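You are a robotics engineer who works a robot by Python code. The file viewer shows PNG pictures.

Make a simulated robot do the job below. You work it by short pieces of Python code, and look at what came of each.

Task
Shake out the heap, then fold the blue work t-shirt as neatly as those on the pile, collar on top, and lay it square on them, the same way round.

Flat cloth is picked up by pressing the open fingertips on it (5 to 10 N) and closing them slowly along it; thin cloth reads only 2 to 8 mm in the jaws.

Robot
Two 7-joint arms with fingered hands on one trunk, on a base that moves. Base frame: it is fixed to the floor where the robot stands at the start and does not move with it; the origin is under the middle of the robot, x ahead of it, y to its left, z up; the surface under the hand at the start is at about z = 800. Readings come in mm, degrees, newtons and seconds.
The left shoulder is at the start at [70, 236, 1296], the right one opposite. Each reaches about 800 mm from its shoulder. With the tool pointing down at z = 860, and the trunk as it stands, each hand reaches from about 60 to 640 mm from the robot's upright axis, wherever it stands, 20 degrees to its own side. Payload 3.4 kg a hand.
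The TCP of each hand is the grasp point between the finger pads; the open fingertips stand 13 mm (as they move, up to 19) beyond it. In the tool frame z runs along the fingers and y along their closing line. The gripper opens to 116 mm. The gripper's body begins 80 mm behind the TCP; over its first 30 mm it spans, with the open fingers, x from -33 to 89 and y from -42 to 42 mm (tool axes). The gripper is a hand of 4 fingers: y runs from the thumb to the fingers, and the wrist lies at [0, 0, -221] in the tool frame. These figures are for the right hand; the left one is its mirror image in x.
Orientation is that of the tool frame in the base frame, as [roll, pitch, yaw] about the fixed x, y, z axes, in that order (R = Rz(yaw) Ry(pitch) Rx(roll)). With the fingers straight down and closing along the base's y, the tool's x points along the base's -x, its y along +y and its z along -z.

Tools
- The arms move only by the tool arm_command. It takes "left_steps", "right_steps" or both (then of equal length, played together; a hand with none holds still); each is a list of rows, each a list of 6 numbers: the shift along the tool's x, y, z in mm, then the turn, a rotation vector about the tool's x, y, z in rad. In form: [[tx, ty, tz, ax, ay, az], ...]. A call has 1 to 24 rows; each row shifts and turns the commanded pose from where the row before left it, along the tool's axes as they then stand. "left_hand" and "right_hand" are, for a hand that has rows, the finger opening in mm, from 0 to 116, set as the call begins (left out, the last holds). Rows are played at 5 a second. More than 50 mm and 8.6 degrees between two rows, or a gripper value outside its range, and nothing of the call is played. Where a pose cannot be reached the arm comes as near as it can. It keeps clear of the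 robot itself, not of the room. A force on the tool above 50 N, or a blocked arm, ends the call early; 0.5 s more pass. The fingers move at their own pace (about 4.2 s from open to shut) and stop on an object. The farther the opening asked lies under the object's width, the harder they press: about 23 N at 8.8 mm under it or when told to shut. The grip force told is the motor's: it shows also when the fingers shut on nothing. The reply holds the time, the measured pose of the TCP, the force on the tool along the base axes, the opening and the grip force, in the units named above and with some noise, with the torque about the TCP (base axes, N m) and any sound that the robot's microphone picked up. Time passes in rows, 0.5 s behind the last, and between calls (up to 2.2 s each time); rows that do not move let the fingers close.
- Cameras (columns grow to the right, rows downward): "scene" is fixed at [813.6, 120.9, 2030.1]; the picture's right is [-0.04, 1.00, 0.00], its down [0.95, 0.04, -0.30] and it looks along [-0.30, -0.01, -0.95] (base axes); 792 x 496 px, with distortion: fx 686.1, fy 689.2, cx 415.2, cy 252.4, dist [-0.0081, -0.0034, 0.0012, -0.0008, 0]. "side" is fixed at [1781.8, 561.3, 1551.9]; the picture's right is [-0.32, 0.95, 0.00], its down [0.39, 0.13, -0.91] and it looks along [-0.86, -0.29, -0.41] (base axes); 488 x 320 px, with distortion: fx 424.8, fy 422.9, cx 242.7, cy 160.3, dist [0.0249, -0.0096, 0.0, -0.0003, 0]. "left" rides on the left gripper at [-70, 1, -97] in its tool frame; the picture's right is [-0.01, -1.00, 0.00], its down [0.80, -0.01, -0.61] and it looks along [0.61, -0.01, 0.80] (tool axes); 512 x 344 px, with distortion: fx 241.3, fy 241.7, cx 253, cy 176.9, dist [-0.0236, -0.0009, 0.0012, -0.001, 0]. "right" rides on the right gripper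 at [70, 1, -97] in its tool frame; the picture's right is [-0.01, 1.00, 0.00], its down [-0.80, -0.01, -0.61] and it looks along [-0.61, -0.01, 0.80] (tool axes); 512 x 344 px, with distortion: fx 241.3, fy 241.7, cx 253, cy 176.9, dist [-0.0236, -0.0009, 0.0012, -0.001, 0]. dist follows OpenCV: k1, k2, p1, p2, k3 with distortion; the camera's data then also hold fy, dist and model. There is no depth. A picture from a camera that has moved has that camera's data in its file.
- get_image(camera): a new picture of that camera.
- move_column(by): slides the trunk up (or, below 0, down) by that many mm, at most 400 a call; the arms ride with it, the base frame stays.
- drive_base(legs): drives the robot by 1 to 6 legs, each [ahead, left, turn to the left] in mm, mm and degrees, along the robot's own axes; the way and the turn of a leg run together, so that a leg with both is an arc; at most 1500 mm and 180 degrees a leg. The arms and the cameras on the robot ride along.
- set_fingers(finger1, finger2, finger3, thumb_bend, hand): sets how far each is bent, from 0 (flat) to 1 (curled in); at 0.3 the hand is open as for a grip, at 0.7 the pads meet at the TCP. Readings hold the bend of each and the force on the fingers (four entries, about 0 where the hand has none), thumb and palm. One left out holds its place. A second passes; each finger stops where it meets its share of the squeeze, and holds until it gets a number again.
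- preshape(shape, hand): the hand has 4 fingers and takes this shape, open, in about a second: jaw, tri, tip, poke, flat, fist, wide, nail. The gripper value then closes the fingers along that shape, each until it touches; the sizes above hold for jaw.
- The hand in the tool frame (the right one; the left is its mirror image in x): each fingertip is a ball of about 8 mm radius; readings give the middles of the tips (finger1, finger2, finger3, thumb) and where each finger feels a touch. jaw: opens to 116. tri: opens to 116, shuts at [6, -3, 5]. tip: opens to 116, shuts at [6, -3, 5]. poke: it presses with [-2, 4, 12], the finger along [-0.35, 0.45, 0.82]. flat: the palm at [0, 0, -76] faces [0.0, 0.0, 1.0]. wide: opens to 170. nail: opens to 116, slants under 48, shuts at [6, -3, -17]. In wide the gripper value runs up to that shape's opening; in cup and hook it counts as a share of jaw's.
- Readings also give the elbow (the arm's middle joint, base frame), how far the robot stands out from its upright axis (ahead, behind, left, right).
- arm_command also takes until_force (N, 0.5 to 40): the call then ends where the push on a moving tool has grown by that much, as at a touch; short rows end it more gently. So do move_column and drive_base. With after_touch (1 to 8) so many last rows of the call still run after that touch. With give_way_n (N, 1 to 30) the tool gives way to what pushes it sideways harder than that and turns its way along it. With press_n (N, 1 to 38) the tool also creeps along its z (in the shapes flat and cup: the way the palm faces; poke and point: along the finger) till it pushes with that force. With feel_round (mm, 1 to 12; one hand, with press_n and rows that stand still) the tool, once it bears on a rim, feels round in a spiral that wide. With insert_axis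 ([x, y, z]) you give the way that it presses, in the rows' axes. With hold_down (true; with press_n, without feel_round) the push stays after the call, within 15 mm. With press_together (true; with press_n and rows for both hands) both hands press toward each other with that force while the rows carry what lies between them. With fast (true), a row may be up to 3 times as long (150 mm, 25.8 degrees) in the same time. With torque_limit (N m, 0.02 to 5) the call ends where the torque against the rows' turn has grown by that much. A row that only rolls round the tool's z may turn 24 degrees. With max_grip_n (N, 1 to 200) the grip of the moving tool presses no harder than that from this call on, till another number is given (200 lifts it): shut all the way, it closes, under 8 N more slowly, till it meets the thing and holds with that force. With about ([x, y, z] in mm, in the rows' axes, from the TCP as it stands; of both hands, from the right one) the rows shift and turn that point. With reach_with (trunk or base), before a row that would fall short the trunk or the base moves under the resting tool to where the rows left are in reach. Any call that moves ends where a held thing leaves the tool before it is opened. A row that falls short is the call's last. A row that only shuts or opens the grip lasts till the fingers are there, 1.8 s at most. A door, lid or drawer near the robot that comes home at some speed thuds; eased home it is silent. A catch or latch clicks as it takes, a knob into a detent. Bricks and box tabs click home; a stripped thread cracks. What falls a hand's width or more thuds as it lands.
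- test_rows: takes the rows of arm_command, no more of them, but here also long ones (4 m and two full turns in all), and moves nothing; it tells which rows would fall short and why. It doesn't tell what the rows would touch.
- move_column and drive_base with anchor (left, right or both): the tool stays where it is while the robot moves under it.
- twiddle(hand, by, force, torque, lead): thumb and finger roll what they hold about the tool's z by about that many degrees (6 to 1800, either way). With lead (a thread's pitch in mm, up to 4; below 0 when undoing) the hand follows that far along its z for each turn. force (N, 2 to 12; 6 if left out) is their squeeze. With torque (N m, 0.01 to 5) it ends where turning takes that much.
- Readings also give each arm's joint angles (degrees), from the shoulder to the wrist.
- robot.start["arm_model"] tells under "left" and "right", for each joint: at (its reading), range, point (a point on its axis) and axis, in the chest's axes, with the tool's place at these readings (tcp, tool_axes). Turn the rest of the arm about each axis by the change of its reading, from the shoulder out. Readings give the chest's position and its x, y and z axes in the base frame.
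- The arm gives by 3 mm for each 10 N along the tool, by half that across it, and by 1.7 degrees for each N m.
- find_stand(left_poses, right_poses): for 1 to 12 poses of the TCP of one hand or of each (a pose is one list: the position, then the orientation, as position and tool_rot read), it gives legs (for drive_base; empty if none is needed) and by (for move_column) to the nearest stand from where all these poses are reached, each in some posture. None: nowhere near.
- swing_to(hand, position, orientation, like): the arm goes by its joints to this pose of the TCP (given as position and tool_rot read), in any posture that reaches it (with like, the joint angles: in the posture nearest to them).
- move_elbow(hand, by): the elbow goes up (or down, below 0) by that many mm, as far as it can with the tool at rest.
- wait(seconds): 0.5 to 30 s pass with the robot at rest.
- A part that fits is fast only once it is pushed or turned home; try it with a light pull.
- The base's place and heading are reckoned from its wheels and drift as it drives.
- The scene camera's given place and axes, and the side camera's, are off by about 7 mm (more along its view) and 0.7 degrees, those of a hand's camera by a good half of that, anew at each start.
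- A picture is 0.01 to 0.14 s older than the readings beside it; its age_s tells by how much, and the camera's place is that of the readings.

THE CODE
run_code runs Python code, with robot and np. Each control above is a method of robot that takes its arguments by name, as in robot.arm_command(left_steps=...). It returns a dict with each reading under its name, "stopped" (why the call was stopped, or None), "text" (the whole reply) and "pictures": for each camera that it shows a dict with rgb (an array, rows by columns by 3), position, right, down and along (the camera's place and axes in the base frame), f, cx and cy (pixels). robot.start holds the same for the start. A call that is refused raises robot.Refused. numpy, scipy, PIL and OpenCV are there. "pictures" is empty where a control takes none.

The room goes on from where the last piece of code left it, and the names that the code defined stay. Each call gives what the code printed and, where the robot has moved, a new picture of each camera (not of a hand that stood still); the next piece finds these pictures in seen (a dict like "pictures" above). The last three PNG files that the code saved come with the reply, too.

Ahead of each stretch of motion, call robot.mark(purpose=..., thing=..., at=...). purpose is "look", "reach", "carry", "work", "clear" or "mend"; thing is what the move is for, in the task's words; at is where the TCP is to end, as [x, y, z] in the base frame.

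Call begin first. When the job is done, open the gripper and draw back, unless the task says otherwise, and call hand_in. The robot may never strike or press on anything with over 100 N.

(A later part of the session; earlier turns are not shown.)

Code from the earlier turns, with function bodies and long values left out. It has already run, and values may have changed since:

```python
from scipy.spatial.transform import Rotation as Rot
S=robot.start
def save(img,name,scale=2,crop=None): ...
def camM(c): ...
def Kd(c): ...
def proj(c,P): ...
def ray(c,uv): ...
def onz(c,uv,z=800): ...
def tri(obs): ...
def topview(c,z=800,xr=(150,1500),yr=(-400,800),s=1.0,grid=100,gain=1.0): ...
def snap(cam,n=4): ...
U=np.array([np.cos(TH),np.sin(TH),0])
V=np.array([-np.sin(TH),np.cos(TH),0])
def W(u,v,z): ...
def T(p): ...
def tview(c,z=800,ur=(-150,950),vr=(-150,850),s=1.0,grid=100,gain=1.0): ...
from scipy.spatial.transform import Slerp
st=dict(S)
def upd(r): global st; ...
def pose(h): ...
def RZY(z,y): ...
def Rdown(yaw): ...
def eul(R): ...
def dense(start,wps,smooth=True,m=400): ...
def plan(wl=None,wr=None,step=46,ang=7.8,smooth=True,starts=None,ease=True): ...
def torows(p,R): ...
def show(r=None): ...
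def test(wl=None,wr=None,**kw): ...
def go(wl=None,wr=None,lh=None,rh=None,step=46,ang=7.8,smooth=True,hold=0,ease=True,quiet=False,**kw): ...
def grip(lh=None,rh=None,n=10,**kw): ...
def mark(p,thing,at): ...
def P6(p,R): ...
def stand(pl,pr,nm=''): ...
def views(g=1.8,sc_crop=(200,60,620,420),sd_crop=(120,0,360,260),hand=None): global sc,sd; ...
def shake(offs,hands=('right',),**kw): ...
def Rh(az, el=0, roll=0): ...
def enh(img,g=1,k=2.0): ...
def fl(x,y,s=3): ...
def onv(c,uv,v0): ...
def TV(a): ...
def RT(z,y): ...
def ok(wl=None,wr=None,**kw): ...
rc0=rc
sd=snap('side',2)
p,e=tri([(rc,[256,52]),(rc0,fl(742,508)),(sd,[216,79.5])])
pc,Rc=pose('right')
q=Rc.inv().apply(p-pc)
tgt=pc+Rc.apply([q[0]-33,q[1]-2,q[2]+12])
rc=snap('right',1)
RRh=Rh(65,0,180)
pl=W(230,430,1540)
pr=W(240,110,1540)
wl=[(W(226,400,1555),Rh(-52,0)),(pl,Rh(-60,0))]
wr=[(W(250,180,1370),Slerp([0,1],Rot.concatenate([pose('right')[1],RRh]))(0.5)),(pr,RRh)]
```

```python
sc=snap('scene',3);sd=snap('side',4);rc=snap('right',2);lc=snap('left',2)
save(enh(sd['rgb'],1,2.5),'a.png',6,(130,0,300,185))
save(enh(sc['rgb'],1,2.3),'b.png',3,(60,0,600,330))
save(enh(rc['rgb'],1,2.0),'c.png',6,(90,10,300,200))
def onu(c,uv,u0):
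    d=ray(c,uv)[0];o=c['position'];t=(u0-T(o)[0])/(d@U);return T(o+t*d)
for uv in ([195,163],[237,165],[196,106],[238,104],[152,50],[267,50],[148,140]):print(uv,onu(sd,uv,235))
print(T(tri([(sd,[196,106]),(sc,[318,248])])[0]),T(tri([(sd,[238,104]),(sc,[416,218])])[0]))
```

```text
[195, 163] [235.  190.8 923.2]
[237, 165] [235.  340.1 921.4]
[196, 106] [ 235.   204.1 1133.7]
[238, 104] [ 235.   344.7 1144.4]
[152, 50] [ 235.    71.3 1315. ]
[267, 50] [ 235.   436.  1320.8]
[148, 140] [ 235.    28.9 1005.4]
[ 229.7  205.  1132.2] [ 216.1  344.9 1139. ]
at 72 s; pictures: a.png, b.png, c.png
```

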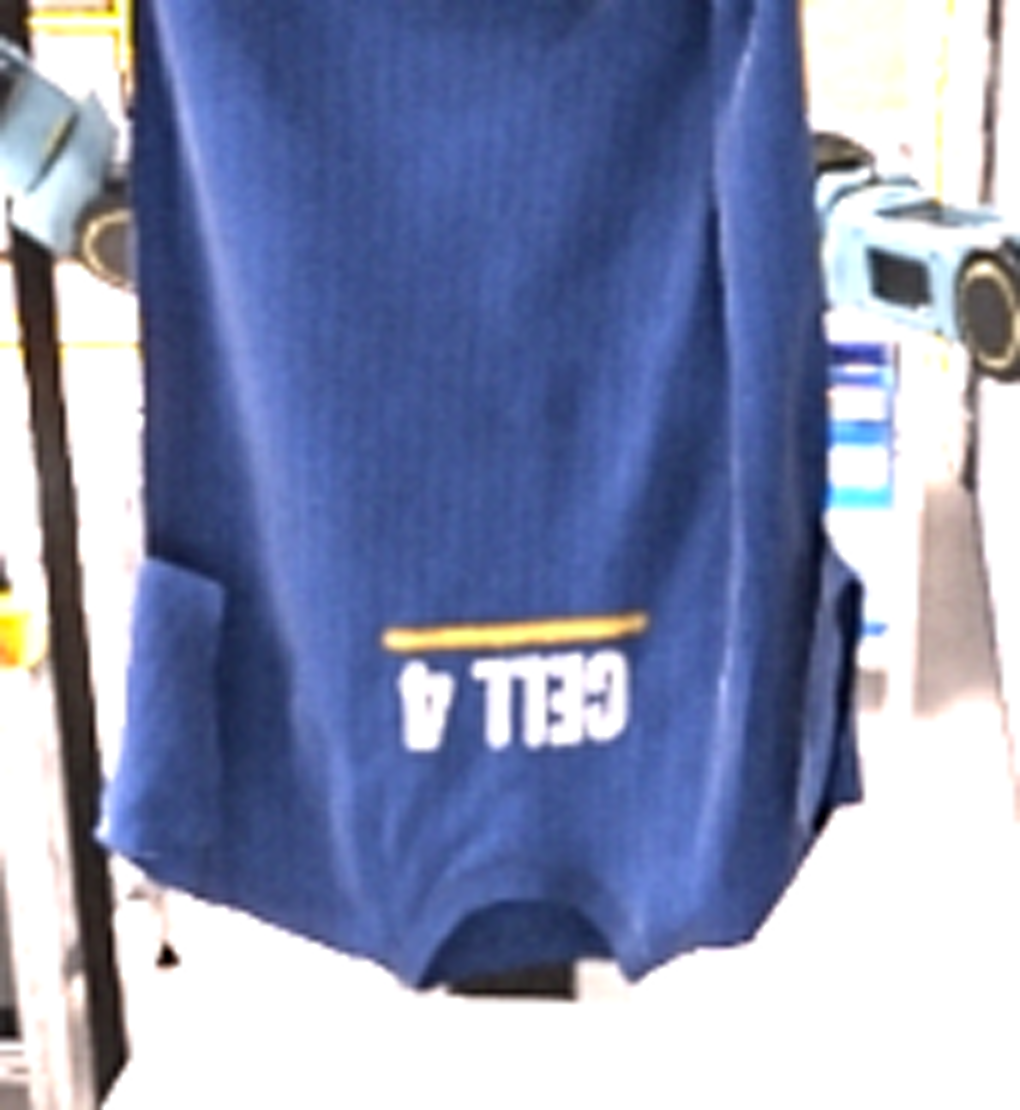

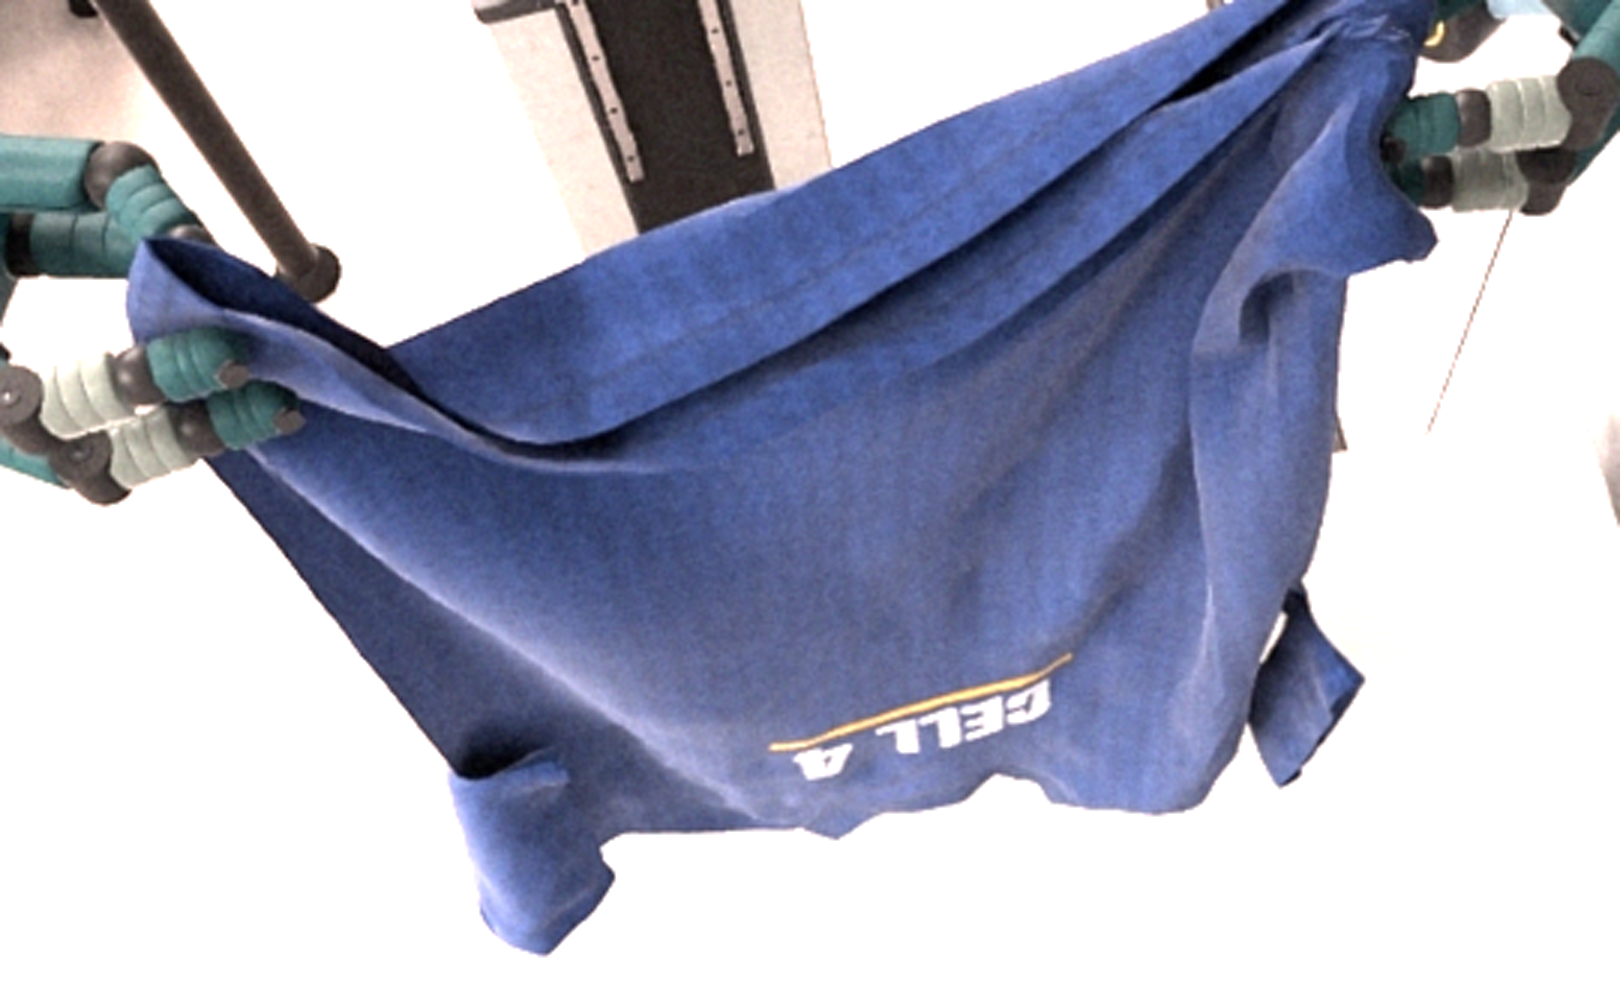

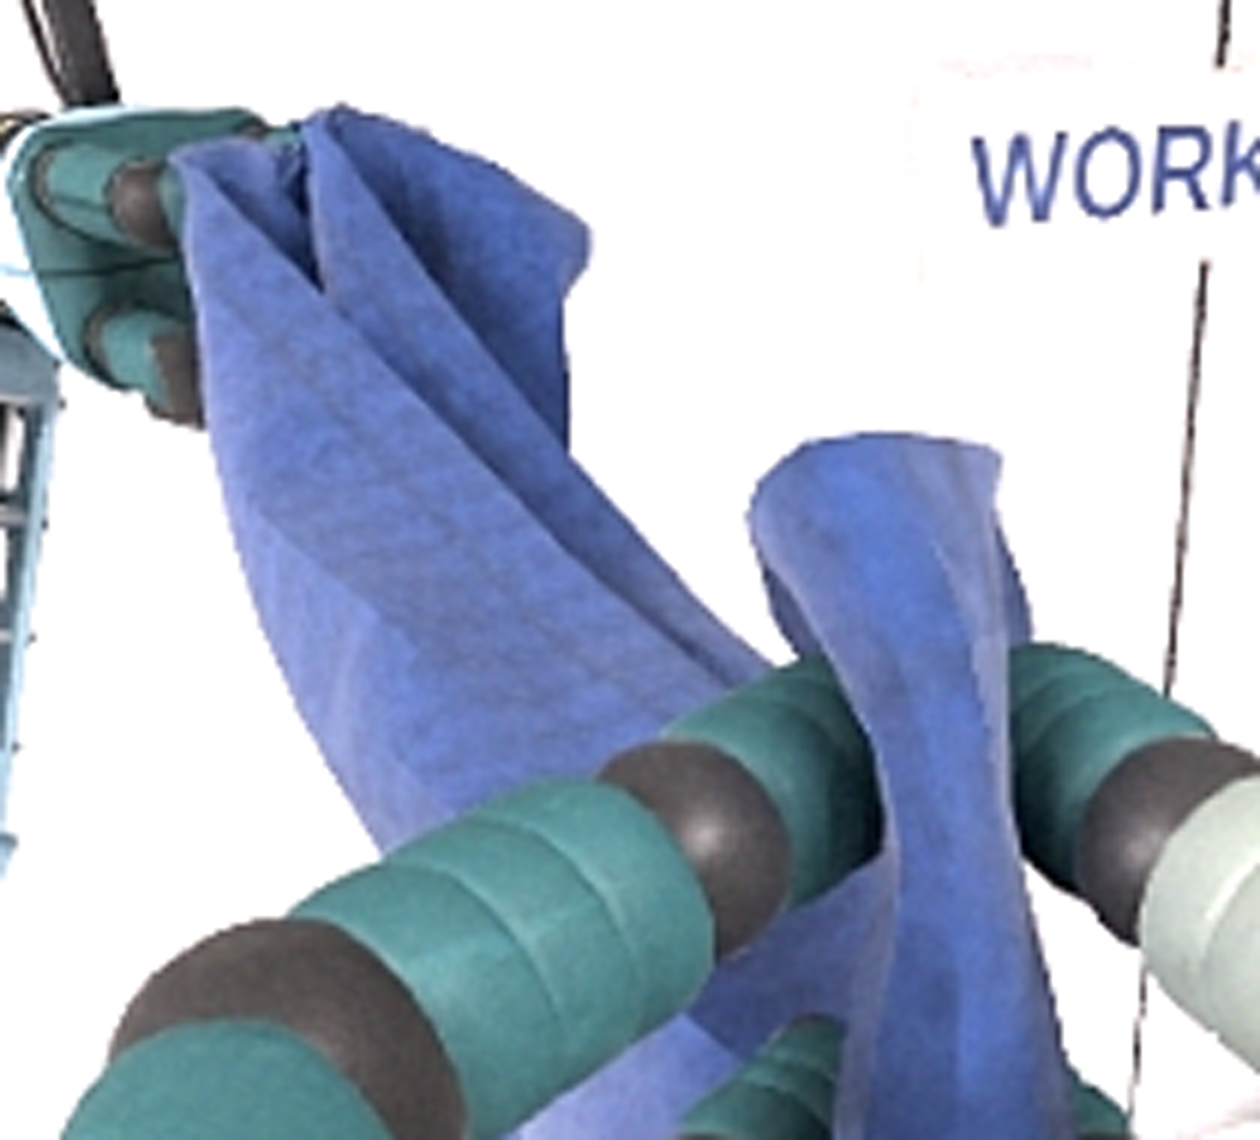

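```python
pl=W(235,445,1540);pr=W(240,95,1530)
wl=[(W(232,435,1540),Rh(-40,0,85)),(pl,Rh(-20,0,170))]
wr=[(W(240,102,1535),Rh(58,-5,180)),(pr,Rh(50,-10,180))]
mark('work','shake out the t-shirt',pl)
if ok(wl,wr): r=go(wl,wr,ang=8.3)
```

```text
rows 24 ['every row is in reach']
t 77.0 stopped None base [13.8, -181.1, 17.8] chest z 1295.6
  left T [ 234.7  444.6 1539.7] rot [88.9, -79.9, 85.1] F [-1.3, -3.3, 2.5] w 0.0 gf 23.4 elbT [ -83.8  627.1 1275. ] q [ 76.  48. -20. 108.  61. -66. -61.]
  right T [ 246.3  103.1 1531.9] rot [-178.4, -83.0, 65.9] F [2.7, 2.7, -0.6] w 0.0 gf 22.5 elbT [-149.7 -219.6 1501. ] q [ 168.   42. -146.   96. -164.  -25.   33.]
  >> ["left joints allow a turn about the tool's z of: [120.0, -280.0]", "right joints allow a turn about the tool's z of: [140.0, -200.0]"]
at 77 s; pictures: scene, right, left, side
```

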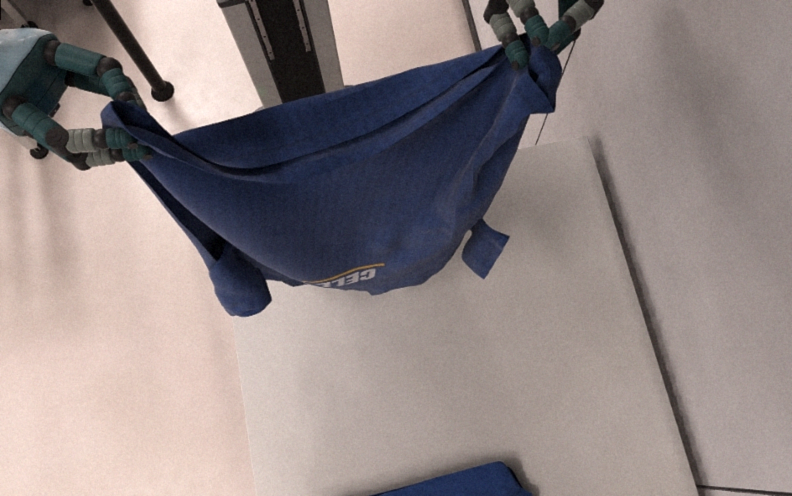

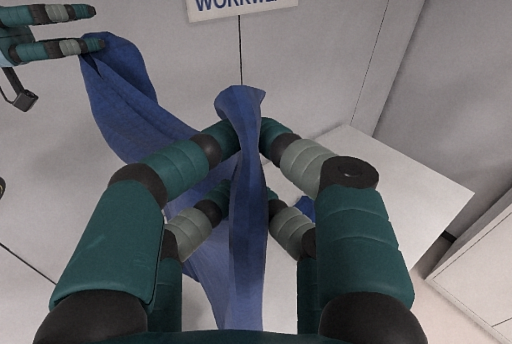

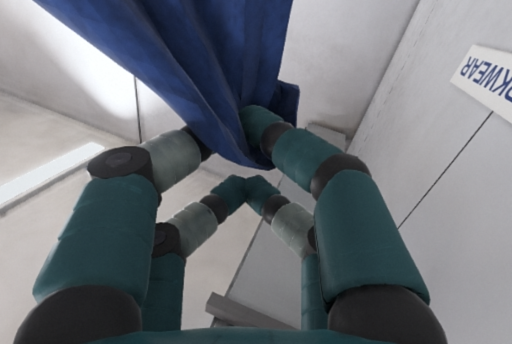

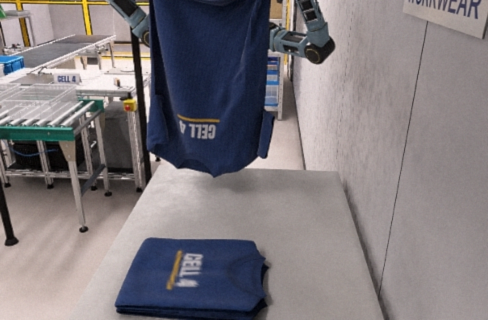

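```python
from scipy.optimize import least_squares
AM=S['arm_model']
def chest():
    return np.array(st['chest position'],float),np.array(st['chest axes'],float).T
def fk(h,q,ch=None):
    m=AM[h];R=np.eye(3);t=np.zeros(3);pts=[]
    for i in range(7):
        a=np.array(m['axis'][i]);a=a/np.linalg.norm(a);p=np.array(m['point'][i])
        pts.append(R@p+t)
        Ri=Rot.from_rotvec(a*np.radians(q[i]-m['at'][i])).as_matrix()
        t=R@(p-Ri@p)+t;R=R@Ri
    cp,cR=ch or chest()
    return cp+cR@(R@np.array(m['tcp'])+t),Rot.from_matrix(cR@R@np.array(m['tool_axes']).T),cp+np.array(pts)@cR.T
def ik(h,p,R,q0,ch=None,w=0.02,margin=3):
    rg=np.array(AM[h]['range']);lo=rg[:,0]+margin;hi=rg[:,1]-margin
    def f(q):
        a,b,_=fk(h,q,ch);return np.r_[a-p,np.degrees((b*R.inv()).as_rotvec())*3,w*(q-q0)]
    s=least_squares(f,np.clip(q0,lo+.01,hi-.01),bounds=(lo,hi))
    return s.x,np.linalg.norm(s.fun[:6])
for h in('left','right'):
    a,b,pts=fk(h,st[h+'_joint angles']);print(a-pose(h)[0],np.degrees((b*pose(h)[1].inv()).magnitude()),pts[3]-st[h+'_elbow'])
q0=np.array(st['right_joint angles'])
p0,R0=pose('right');PL=pose('left')[0]
for az,el in((50,-10),(40,0),(35,10),(60,0),(30,-10)):
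  for like in ([80,30,-20,90,-90,50,-150],[110,50,-70,90,-100,30,-120],[150,50,-120,90,-100,20,-50],[60,20,-20,90,90,-50,30]):
    q,e=ik('right',W(245,90,1520),Rh(az,el,180),np.array(like,float))
    tr=[fk('right',q0+(q-q0)*s) for s in np.linspace(0,1,11)]
    print(az,el,np.round(q),round(e,1),'dev',round(max(np.linalg.norm(x[0]-p0) for x in tr)),'maxdist',round(max(np.linalg.norm(x[0]-PL) for x in tr)),'rot',round(max(np.degrees((x[1]*R0.inv()).magnitude()) for x in tr)))
sc=snap('scene',2);sd=snap('side',2)
save(enh(sd['rgb'],1,2.5),'a.png',6,(130,0,300,185))
save(enh(sc['rgb'],1,2.3),'b.png',3,(60,0,600,330))
```

```text
[-4.4 -2.3  2.3] 0.2124836265561494 [-0.7 -1.1  0.8]
[-3.6 -2.2  1.4] 0.10513867281857137 [ 0.1 -0.5 -0.1]
50 -10 [  83.   38.  -26.   97. -100.   71.  -84.] 0.0 dev 133 maxdist 355 rot 23
50 -10 [111.  56. -68.  97. -76.  47. -85.] 0.0 dev 77 maxdist 355 rot 23
50 -10 [135.  58. -98.  97. -59.  36. -92.] 0.0 dev 76 maxdist 373 rot 23
50 -10 [ 80.  32. -20.  97.  75. -76.  95.] 0.0 dev 273 maxdist 430 rot 178
40 0 [  71.   30.  -16.  110. -124.   71.  -75.] 0.0 dev 186 maxdist 355 rot 24
40 0 [ 105.   60.  -65.  110. -106.   39.  -57.] 0.0 dev 68 maxdist 355 rot 21
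40 0 [ 151.   59. -119.  110.  -97.   18.  -49.] 0.0 dev 38 maxdist 355 rot 19
40 0 [ 69.  23. -11. 110.  52. -75. 101.] 0.0 dev 297 maxdist 375 rot 179
35 10 [  60.   16.   -8.  118. -142.   69.  -80.] 0.0 dev 264 maxdist 355 rot 32
35 10 [  84.   55.  -46.  118. -133.   42.  -44.] 0.0 dev 105 maxdist 355 rot 25
35 10 [ 131.   63. -100.  118. -143.   26.  -14.] 0.0 dev 33 maxdist 355 rot 25
35 10 [ 60.  10.  -5. 118.  36. -72.  96.] 0.0 dev 334 maxdist 355 rot 176
60 0 [ 75.  39. -22.  96. -87.  59. -98.] 0.0 dev 132 maxdist 355 rot 22
60 0 [  97.   57.  -58.   96.  -60.   39. -106.] 0.0 dev 72 maxdist 355 rot 22
60 0 [ 114.   60.  -79.   96.  -45.   32. -114.] 0.0 dev 64 maxdist 358 rot 22
60 0 [ 73.  34. -16.  96.  88. -65.  82.] 0.0 dev 243 maxdist 400 rot 176
30 -10 [  82.   28.  -24.  107. -130.   85.  -65.] 0.0 dev 169 maxdist 355 rot 27
30 -10 [ 114.   53.  -68.  107. -109.   58.  -49.] 0.0 dev 76 maxdist 355 rot 25
30 -10 [ 157.   51. -119.  107.  -93.   35.  -43.] 0.0 dev 60 maxdist 357 rot 24
30 -10 [ 80.  22. -18. 107.  45. -89. 110.] 0.0 dev 318 maxdist 413 rot 177
at 79 s; pictures: a.png, b.png
```

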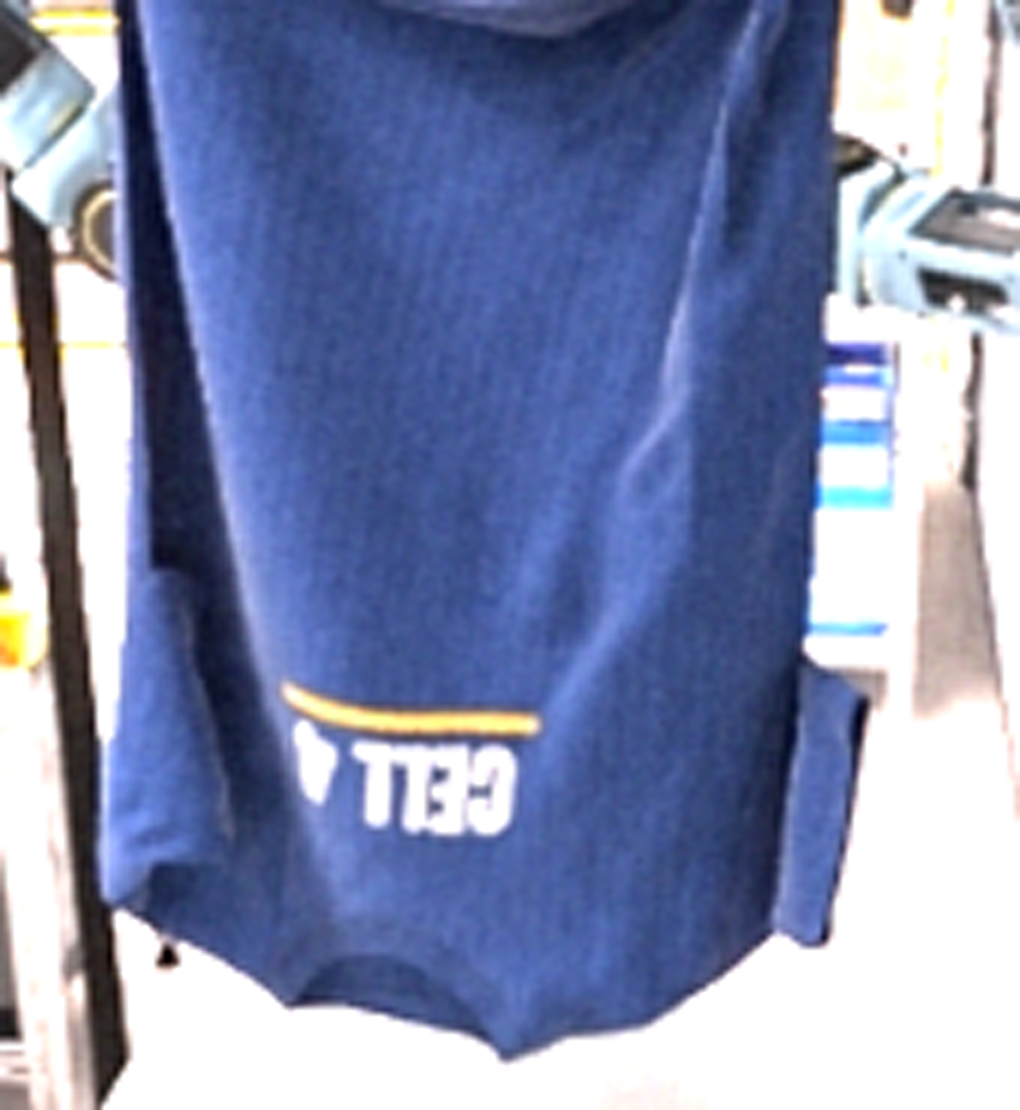

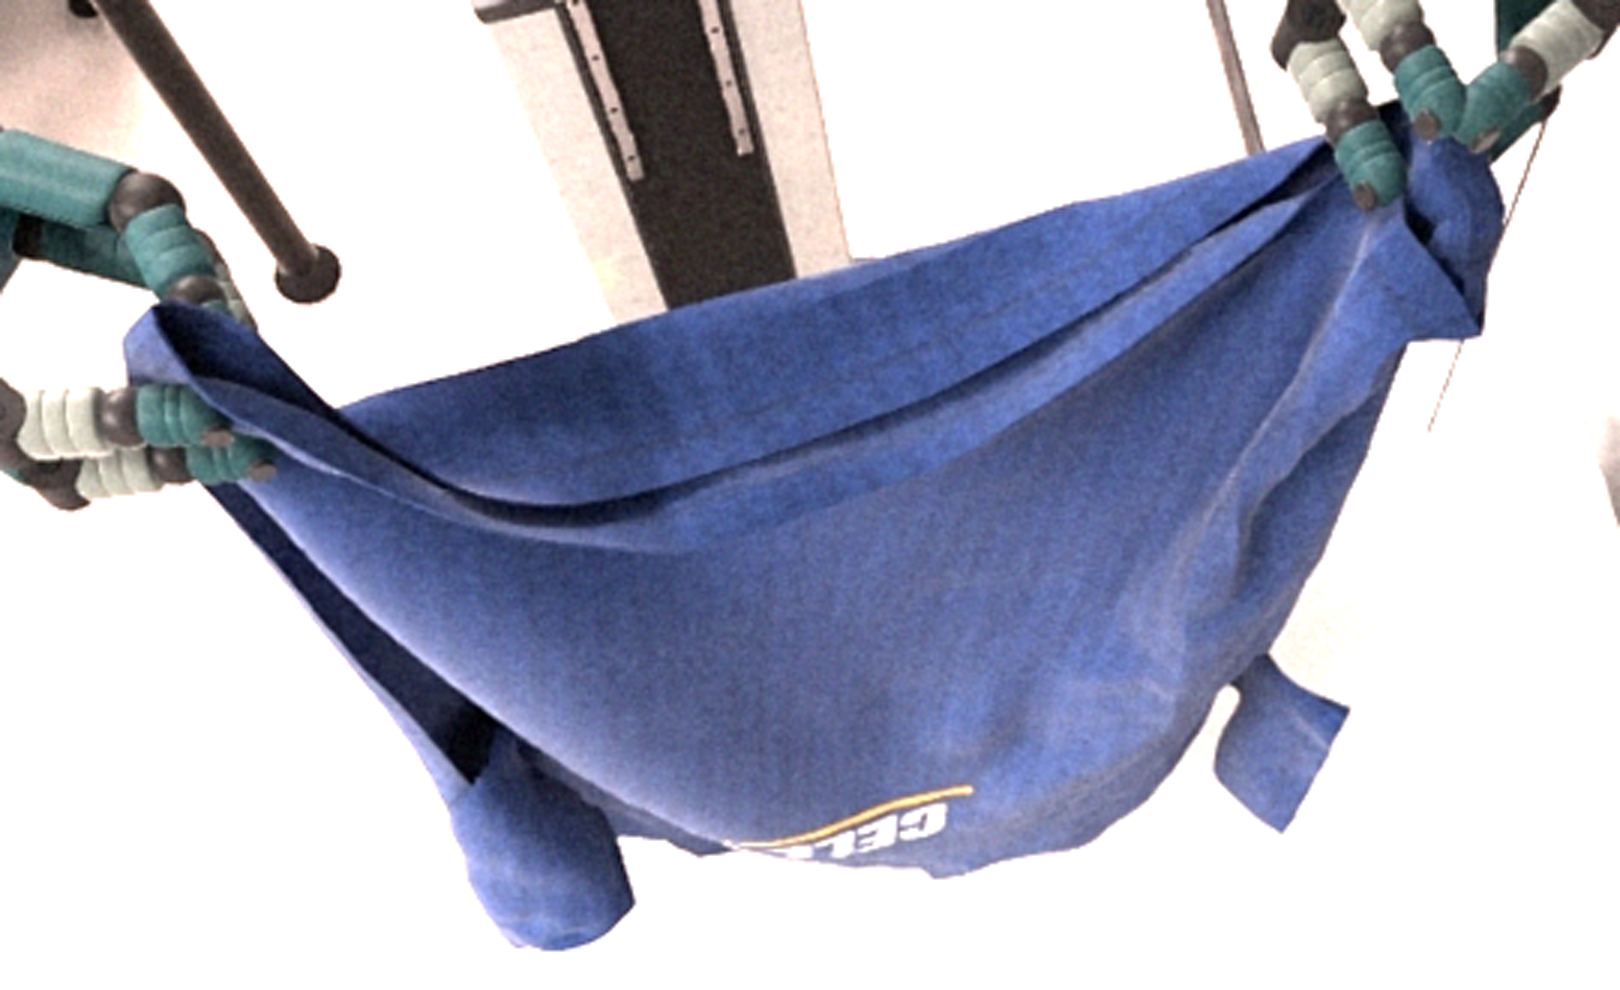

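```python
pr=W(250,25,1495);RRh=Rh(50,-10,180)
q,e=ik('right',pr,RRh,np.array([100,55,-60,100,-80,48,-85.]))
tr=[fk('right',q0+(q-q0)*s) for s in np.linspace(0,1,11)]
print(np.round(q),e,[round(np.linalg.norm(x[0]-PL)) for x in tr],[round(T(x[0])[2]) for x in tr])
mark('work','shake out the t-shirt',pr)
if e<1 and max(np.linalg.norm(x[0]-PL) for x in tr)<432:
    r=upd(robot.swing_to(hand='right',position=[float(x) for x in pr],orientation=[float(x) for x in eul(RRh)],like=[float(x) for x in q]));show(r)
```

```text
[ 98.  64. -55.  98. -71.  51. -96.] 0.005299154532222639 [343, 321, 316, 324, 339, 356, 373, 388, 401, 412, 422] [1533, 1559, 1580, 1593, 1595, 1588, 1573, 1553, 1531, 1511, 1495]
Traceback (most recent call last):
  File "code31", line 8, in <module>
    r=upd(robot.swing_to(hand='right',position=[float(x) for x in pr],orientation=[float(x) for x in eul(RRh)],like=[float(x) for x in q]));show(r)
          ~~~~~~~~~~~~~~^^^^^^^^^^^^^^^^^^^^^^^^^^^^^^^^^^^^^^^^^^^^^^^^^^^^^^^^^^^^^^^^^^^^^^^^^^^^^^^^^^^^^^^^^^^^^^^^^^^^^^^^^^^^^^^^^^
Refused: it found no way there; nothing moved
at 79 s; pictures: scene, side
```

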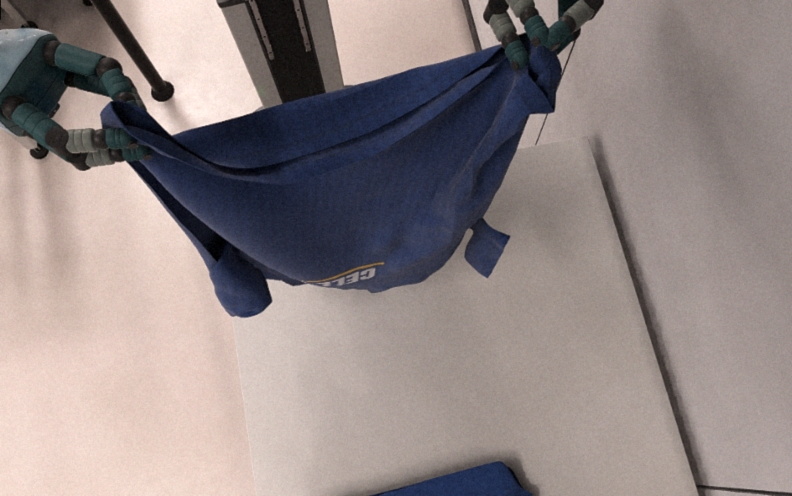

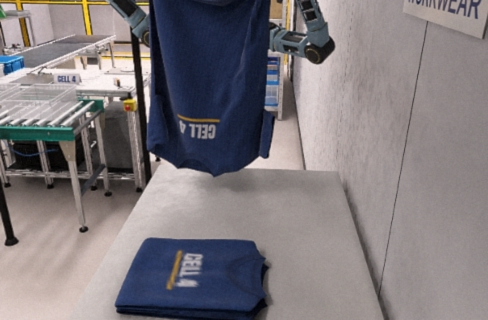

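```python
def jpath(h,qa,qb,n=8):
    off=pose(h)[0]-fk(h,st[h+'_joint angles'])[0]
    return [(fk(h,qa+(qb-qa)*s)[0]+off,fk(h,qa+(qb-qa)*s)[1]) for s in np.linspace(0,1,n+1)[1:]]
wr=jpath('right',q0,q)
low=[(W(250,25,1200),Rh(60,-30,180)),(W(250,25,900),Rh(70,-45,180))]
ok(None,wr); ok(None,wr+low)
ok(None,[(pr,RRh)]); ok(None,[(pr,RRh)]+low)
w2=[(W(270,60,1530),Rh(20,15,180)),(pr,RRh)]
ok(None,w2);ok(None,w2+low)
```

```text
rows 9 ['right hand would fall short: row 7, 8, 9 (row 7: joint 3, 5 at its end (1 is at the shoulder); short by 23.0 mm and 5.0 degrees; another posture of the arm reaches the last pose; with reach_with the robot looks for a place from which the rows are in reach)']
rows 22 ['right hand would fall short: row 7, 8, 9 (row 7: joint 3, 5 at its end (1 is at the shoulder); short by 23.0 mm and 5.0 degrees; another posture of the arm reaches the last pose; with reach_with the robot looks for a place from which the rows are in reach)']
rows 2 ['right hand would fall short: row 1, 2 (row 1: joint 1, 3, 5 at its end (1 is at the shoulder); short by 40.0 mm and 3.0 degrees; another posture of the arm reaches the last pose; with reach_with the robot looks for a place from which the rows are in reach)']
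rows 16 ['right hand would fall short: row 1, 2, 3, 4 (row 1: joint 1, 3, 5 at its end (1 is at the shoulder); short by 20.0 mm and 1.0 degrees; another posture of the arm reaches the last pose; with reach_with the robot looks for a place from which the rows are in reach)']
rows 12 ['right hand would fall short: row 3, 8 (row 3: joint 1, 3, 5 at its end (1 is at the shoulder); short by 10.0 mm and 7.0 degrees; another posture of the arm reaches the last pose; with reach_with the robot looks for a place from which the rows are in reach)']
rows 25 ['right hand would fall short: row 3, 9 (row 3: joint 1, 3, 5 at its end (1 is at the shoulder); short by 10.0 mm and 8.0 degrees; another posture of the arm reaches the last pose; with reach_with the robot looks for a place from which the rows are in reach)']
at 79 s; pictures: scene, side
```

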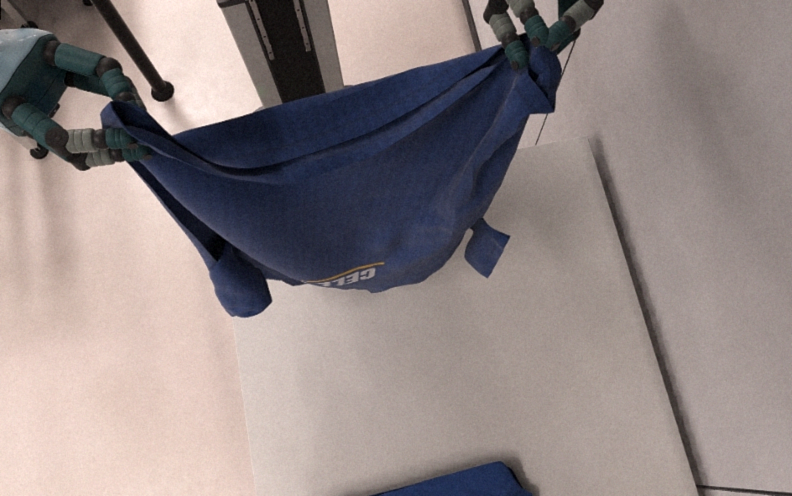

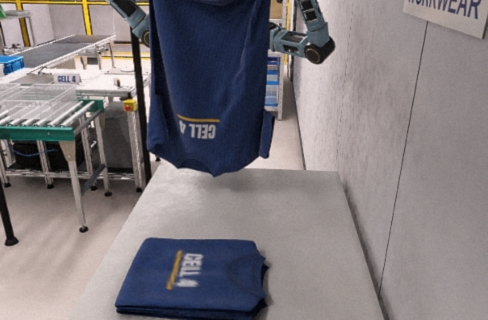

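```python
def ikpos(h,p,qref,wq):
    rg=np.array(AM[h]['range'])
    f=lambda q: np.r_[fk(h,q)[0]-p,wq*(q-qref)]
    return least_squares(f,np.clip(qref,rg[:,0]+1,rg[:,1]-1),bounds=(rg[:,0],rg[:,1])).x
wq=np.array([.05,.05,.1,.05,.3,.5,.1])
cands={}
for nm,refs in {'A':[([155,48,-132,100,-158,2,20],(255,90,1550)),([125,55,-95,105,-150,25,-10],(255,70,1540)),([100,55,-60,100,-110,45,-55],(255,45,1515))],
                'B':[([150,45,-128,95,-155,8,15],(260,95,1545)),([110,50,-75,100,-150,35,-25],(260,75,1540)),([90,50,-45,100,-115,55,-60],(255,50,1520))]}.items():
    wr=[]
    for qq,pp in refs:
        qi=ikpos('right',W(*pp),np.array(qq,float),wq);a,b,_=fk('right',qi);wr.append((W(*pp),b))
        zz=b.apply([0,0,1]);print(nm,np.round(qi),'az',round(np.degrees(np.arctan2(zz@V,zz@U))),'el',round(np.degrees(np.arcsin(zz[2]))),'x',b.apply([1,0,0])*10)
    wr.append((pr,RRh));cands[nm]=wr
    ok(None,wr);ok(None,wr+low)
```

```text
A [ 158.   54. -132.  107. -158.    2.   20.] az 43 el 9 x [-0.3 -1.6  9.9]
A [ 126.   64.  -95.  116. -150.   25.  -10.] az 33 el 15 x [-1.7 -1.9  9.7]
A [ 101.   63.  -60.  112. -110.   45.  -55.] az 33 el -1 x [ 0.3  0.1 10. ]
rows 10 ['right hand would fall short: row 7 (row 7: joint 1 at its end (1 is at the shoulder); short by 4.0 mm and 2.0 degrees; another posture of the arm reaches the last pose; with reach_with the robot looks for a place from which the rows are in reach)']
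rows 23 ['right hand would fall short: row 7 (row 7: joint 1 at its end (1 is at the shoulder); short by 11.0 mm and 5.0 degrees; another posture of the arm reaches the last pose; with reach_with the robot looks for a place from which the rows are in reach)']
B [ 155.   54. -128.  108. -155.    8.   15.] az 41 el 9 x [-0.4 -1.7  9.8]
B [ 109.   61.  -75.  116. -150.   35.  -25.] az 29 el 15 x [-2.6 -1.   9.6]
B [  91.   56.  -44.  111. -115.   55.  -60.] az 32 el -2 x [ 0.   0.5 10. ]
rows 11 ['every row is in reach']
rows 24 ['every row is in reach']
at 79 s; pictures: scene, side
```

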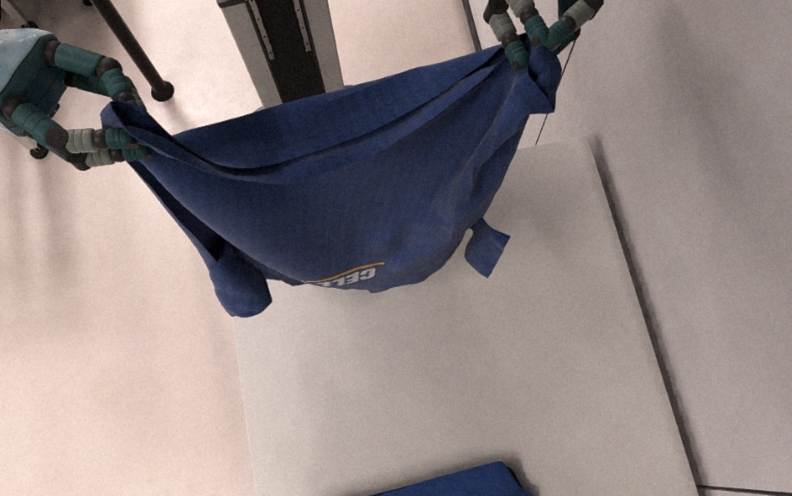

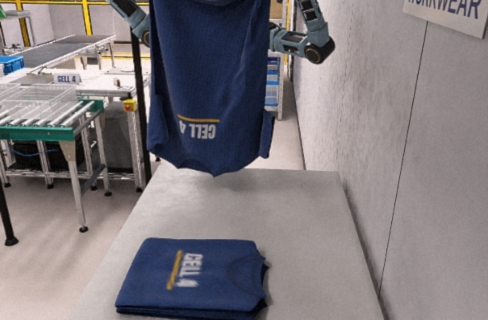

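```python
pr=W(250,25,1505);wr=cands['B'][:-1]+[(pr,RRh)]
wl=[(W(245,445,1552),pose('left')[1])]
mark('work','shake out the t-shirt',pr)
if ok(wl,wr): r=go(wl,wr)
```

```text
rows 11 ['every row is in reach']
t 82.0 stopped None base [13.8, -181.2, 17.8] chest z 1294.9
  left T [ 245.1  445.3 1552.1] rot [89.6, -80.1, 84.2] F [-1.7, -2.2, -3.1] w 0.0 gf 22.4 elbT [ -74.6  618.6 1285. ] q [ 80.  46. -21. 103.  61. -66. -63.]
  right T [ 249.1   26.5 1505.8] rot [-178.7, -80.1, 62.6] F [2.1, 6.8, -0.5] w 0.0 gf 23.4 elbT [-124.5 -284.5 1404. ] q [ 146.   65. -114.   97.  -42.   37. -109.]
  >> ["left joints allow a turn about the tool's z of: [110.0, -280.0]", "right joints allow a turn about the tool's z of: [300.0, -70.0]"]
at 82 s; pictures: scene, right, left, side
```

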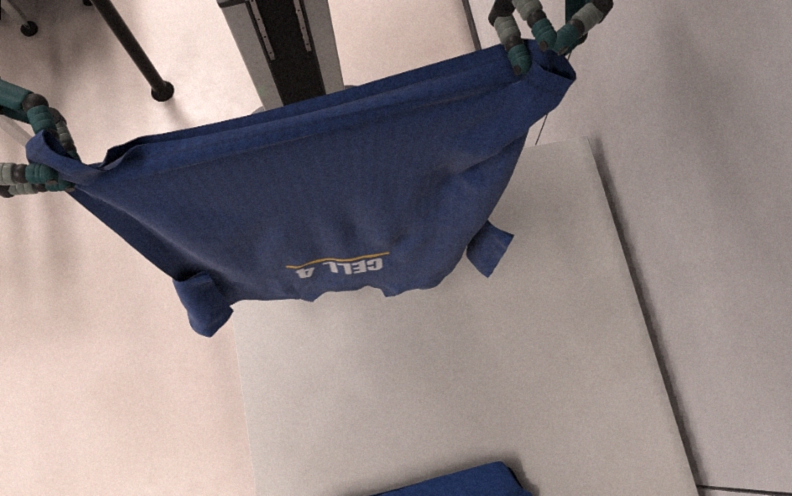

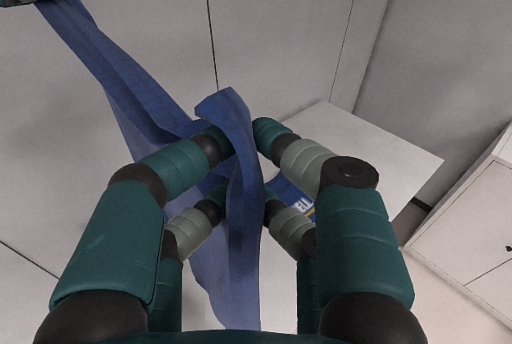

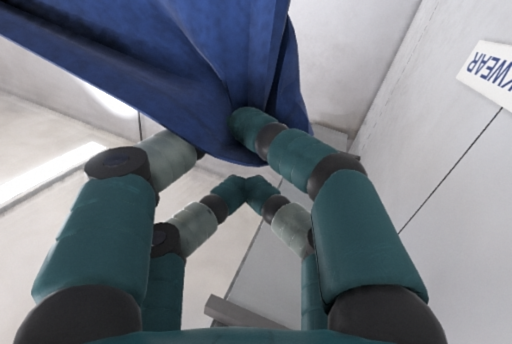

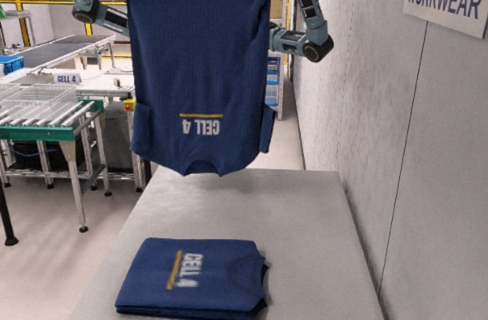

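```python
sc=snap('scene',3);sd=snap('side',4)
save(enh(sd['rgb'],1,2.5),'a.png',6,(115,0,295,190))
save(enh(sc['rgb'],1,2.3),'b.png',3,(20,20,600,350))
for nm,a,b in (('barR',[180,114],[287,266]),('barL',[222.5,114],[389,253]),('neckR',[184,175],[312,301]),('neckL',[220,176],[386,296])):
    p,e=tri([(sd,a),(sc,b)]);print(nm,T(p),round(e[0],1))
```

```text
barR [ 238.5  153.6 1105.3] 4.5
barL [ 250.7  298.2 1113.9] 3.5
neckR [234.9 154.6 874.1] 6.0
neckL [253.6 284.5 885.1] 2.8
at 85 s; pictures: a.png, b.png
```

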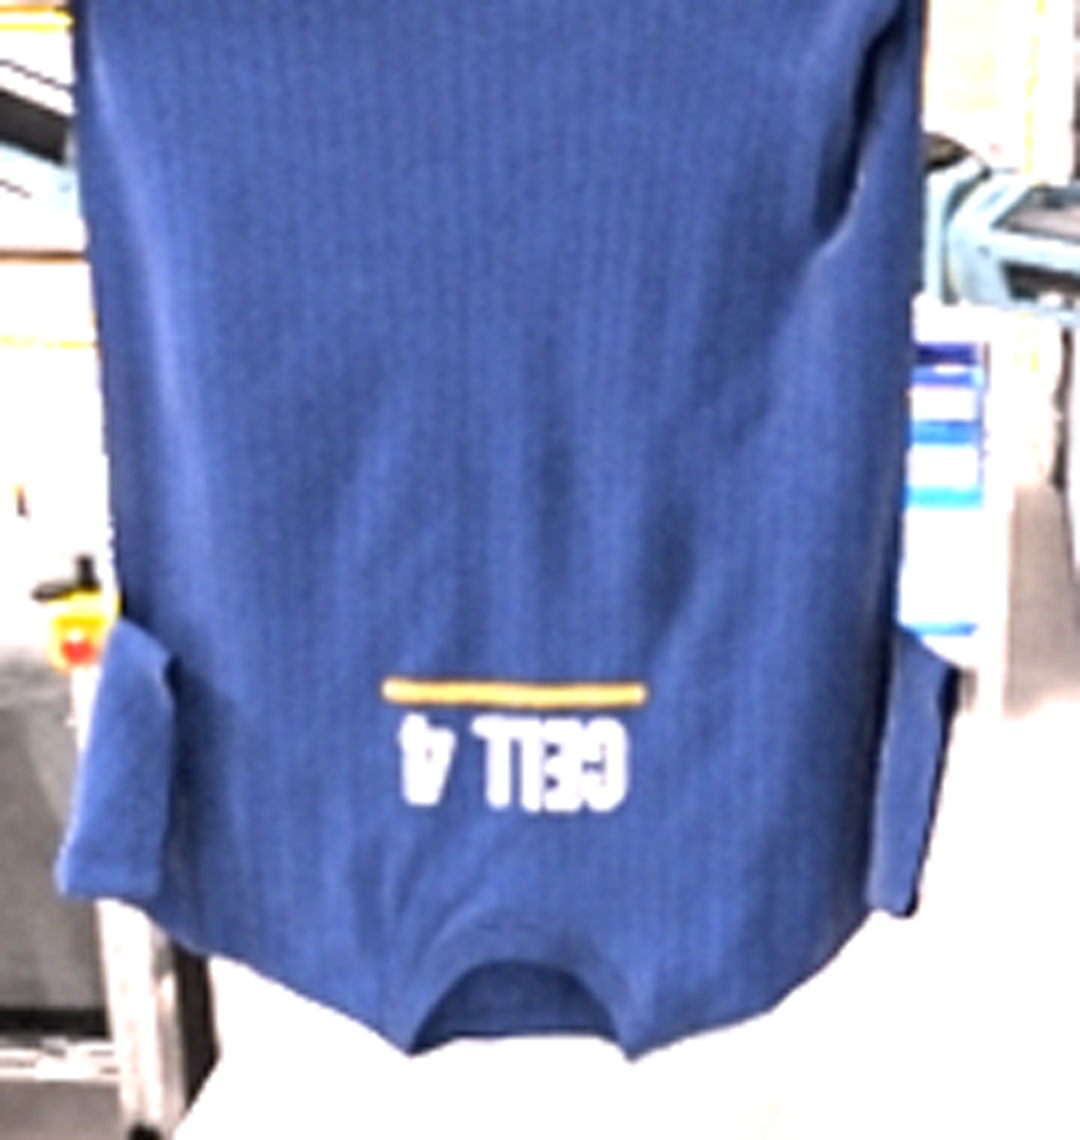

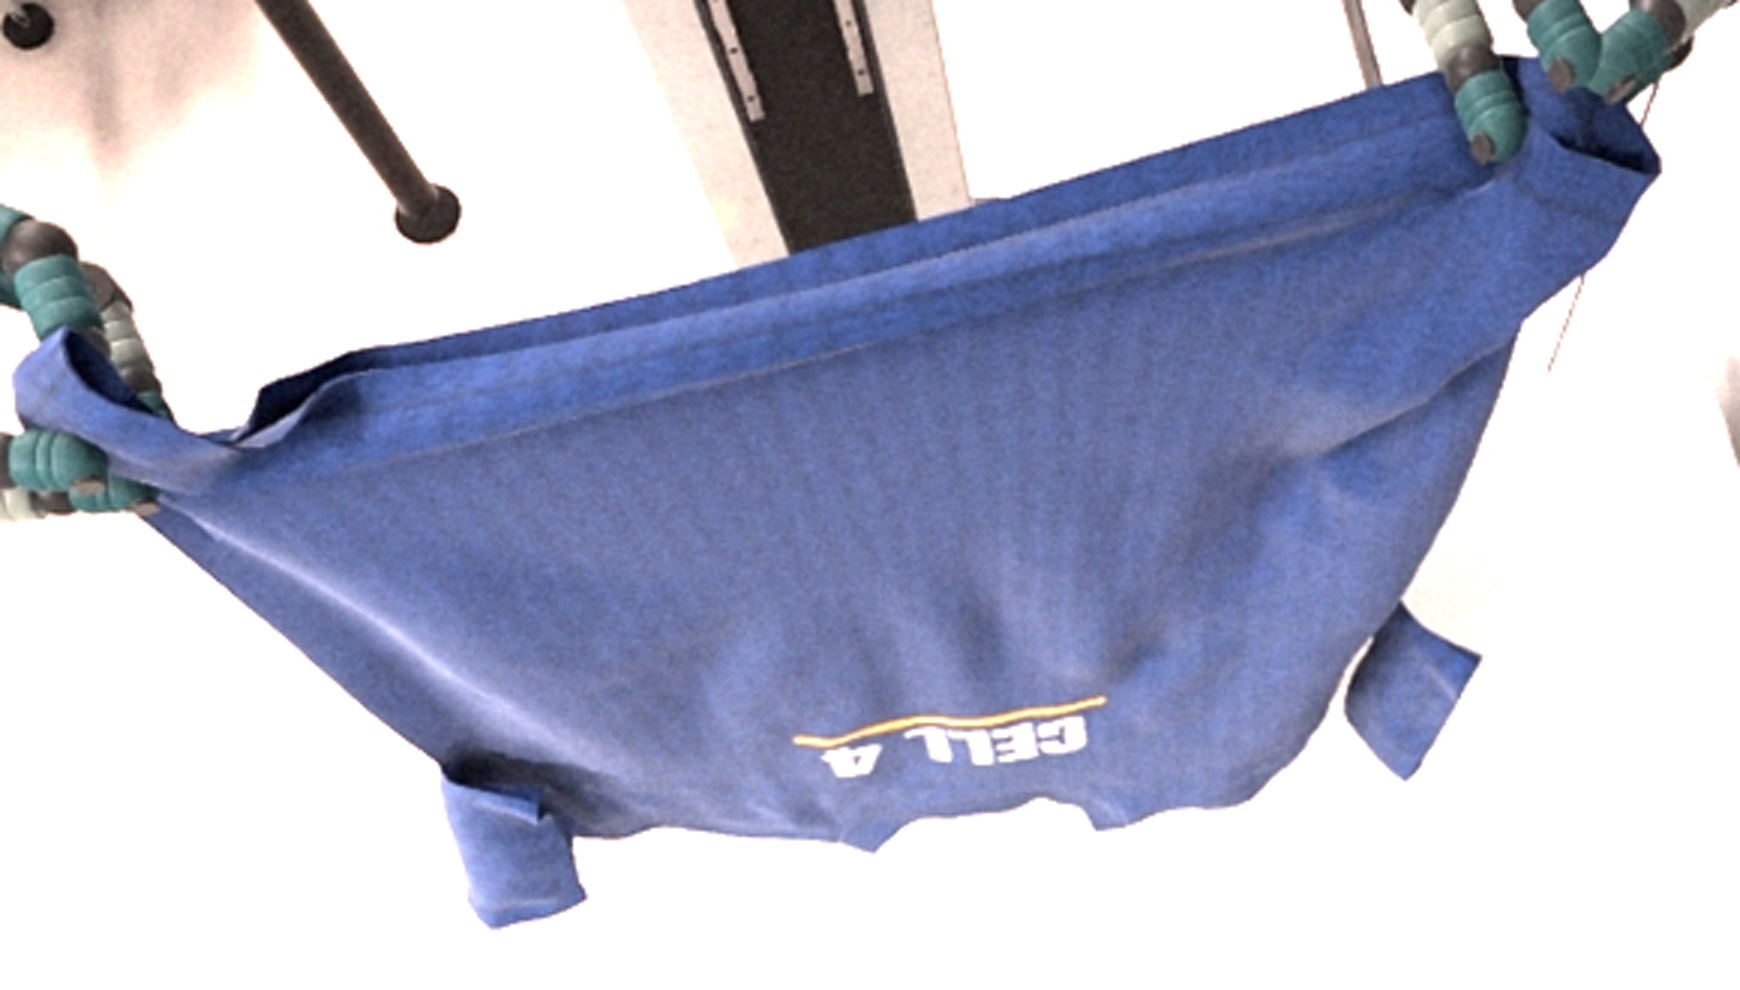

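```python
def rows_from(h,offs):
    p,R=pose(h);o=np.array([[0,0,0]]+[TV(x) for x in offs],float)
    return [[float(x) for x in np.r_[R.inv().apply(d),0,0,0]] for d in np.diff(o,axis=0)]
uz=[(-60,0),(-120,-20),(-120,-20),(-20,30),(80,70),(80,70),(10,-40),(-100,-30),(-100,-30),(0,40),(80,70),(80,70),(20,-30),(0,0),(0,0)]
L=rows_from('left',[(u,-6,z) for u,z in uz]);Rr=rows_from('right',[(u,6,z) for u,z in uz])
tt=robot.test_rows(left_steps=L,right_steps=Rr)['text'];print(tt.split('\n')[0])
mark('work','shake out the t-shirt',pose('right')[0])
if 'every row' in tt:
    r=upd(robot.arm_command(left_steps=L,right_steps=Rr,fast=True));show(r)
```

```text
every row is in reach
t 89.2 stopped None base [13.8, -181.1, 17.8] chest z 1295.1
  left T [ 248.3  439.  1550.8] rot [89.8, -79.7, 84.0] F [-1.9, -5.7, 1.9] w 0.0 gf 22.7 elbT [ -76.3  620.1 1289. ] q [ 80.  46. -23. 103.  61. -65. -61.]
  right T [ 251.9   32.4 1503.8] rot [-178.5, -79.9, 62.3] F [2.4, 5.3, -0.7] w 0.0 gf 22.5 elbT [-113.1 -284.2 1392. ] q [ 137.   66. -102.   98.  -50.   39. -104.]
  >> ["left joints allow a turn about the tool's z of: [120.0, -280.0]", "right joints allow a turn about the tool's z of: [300.0, -70.0]"]
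at 89 s; pictures: scene, right, left, side
```

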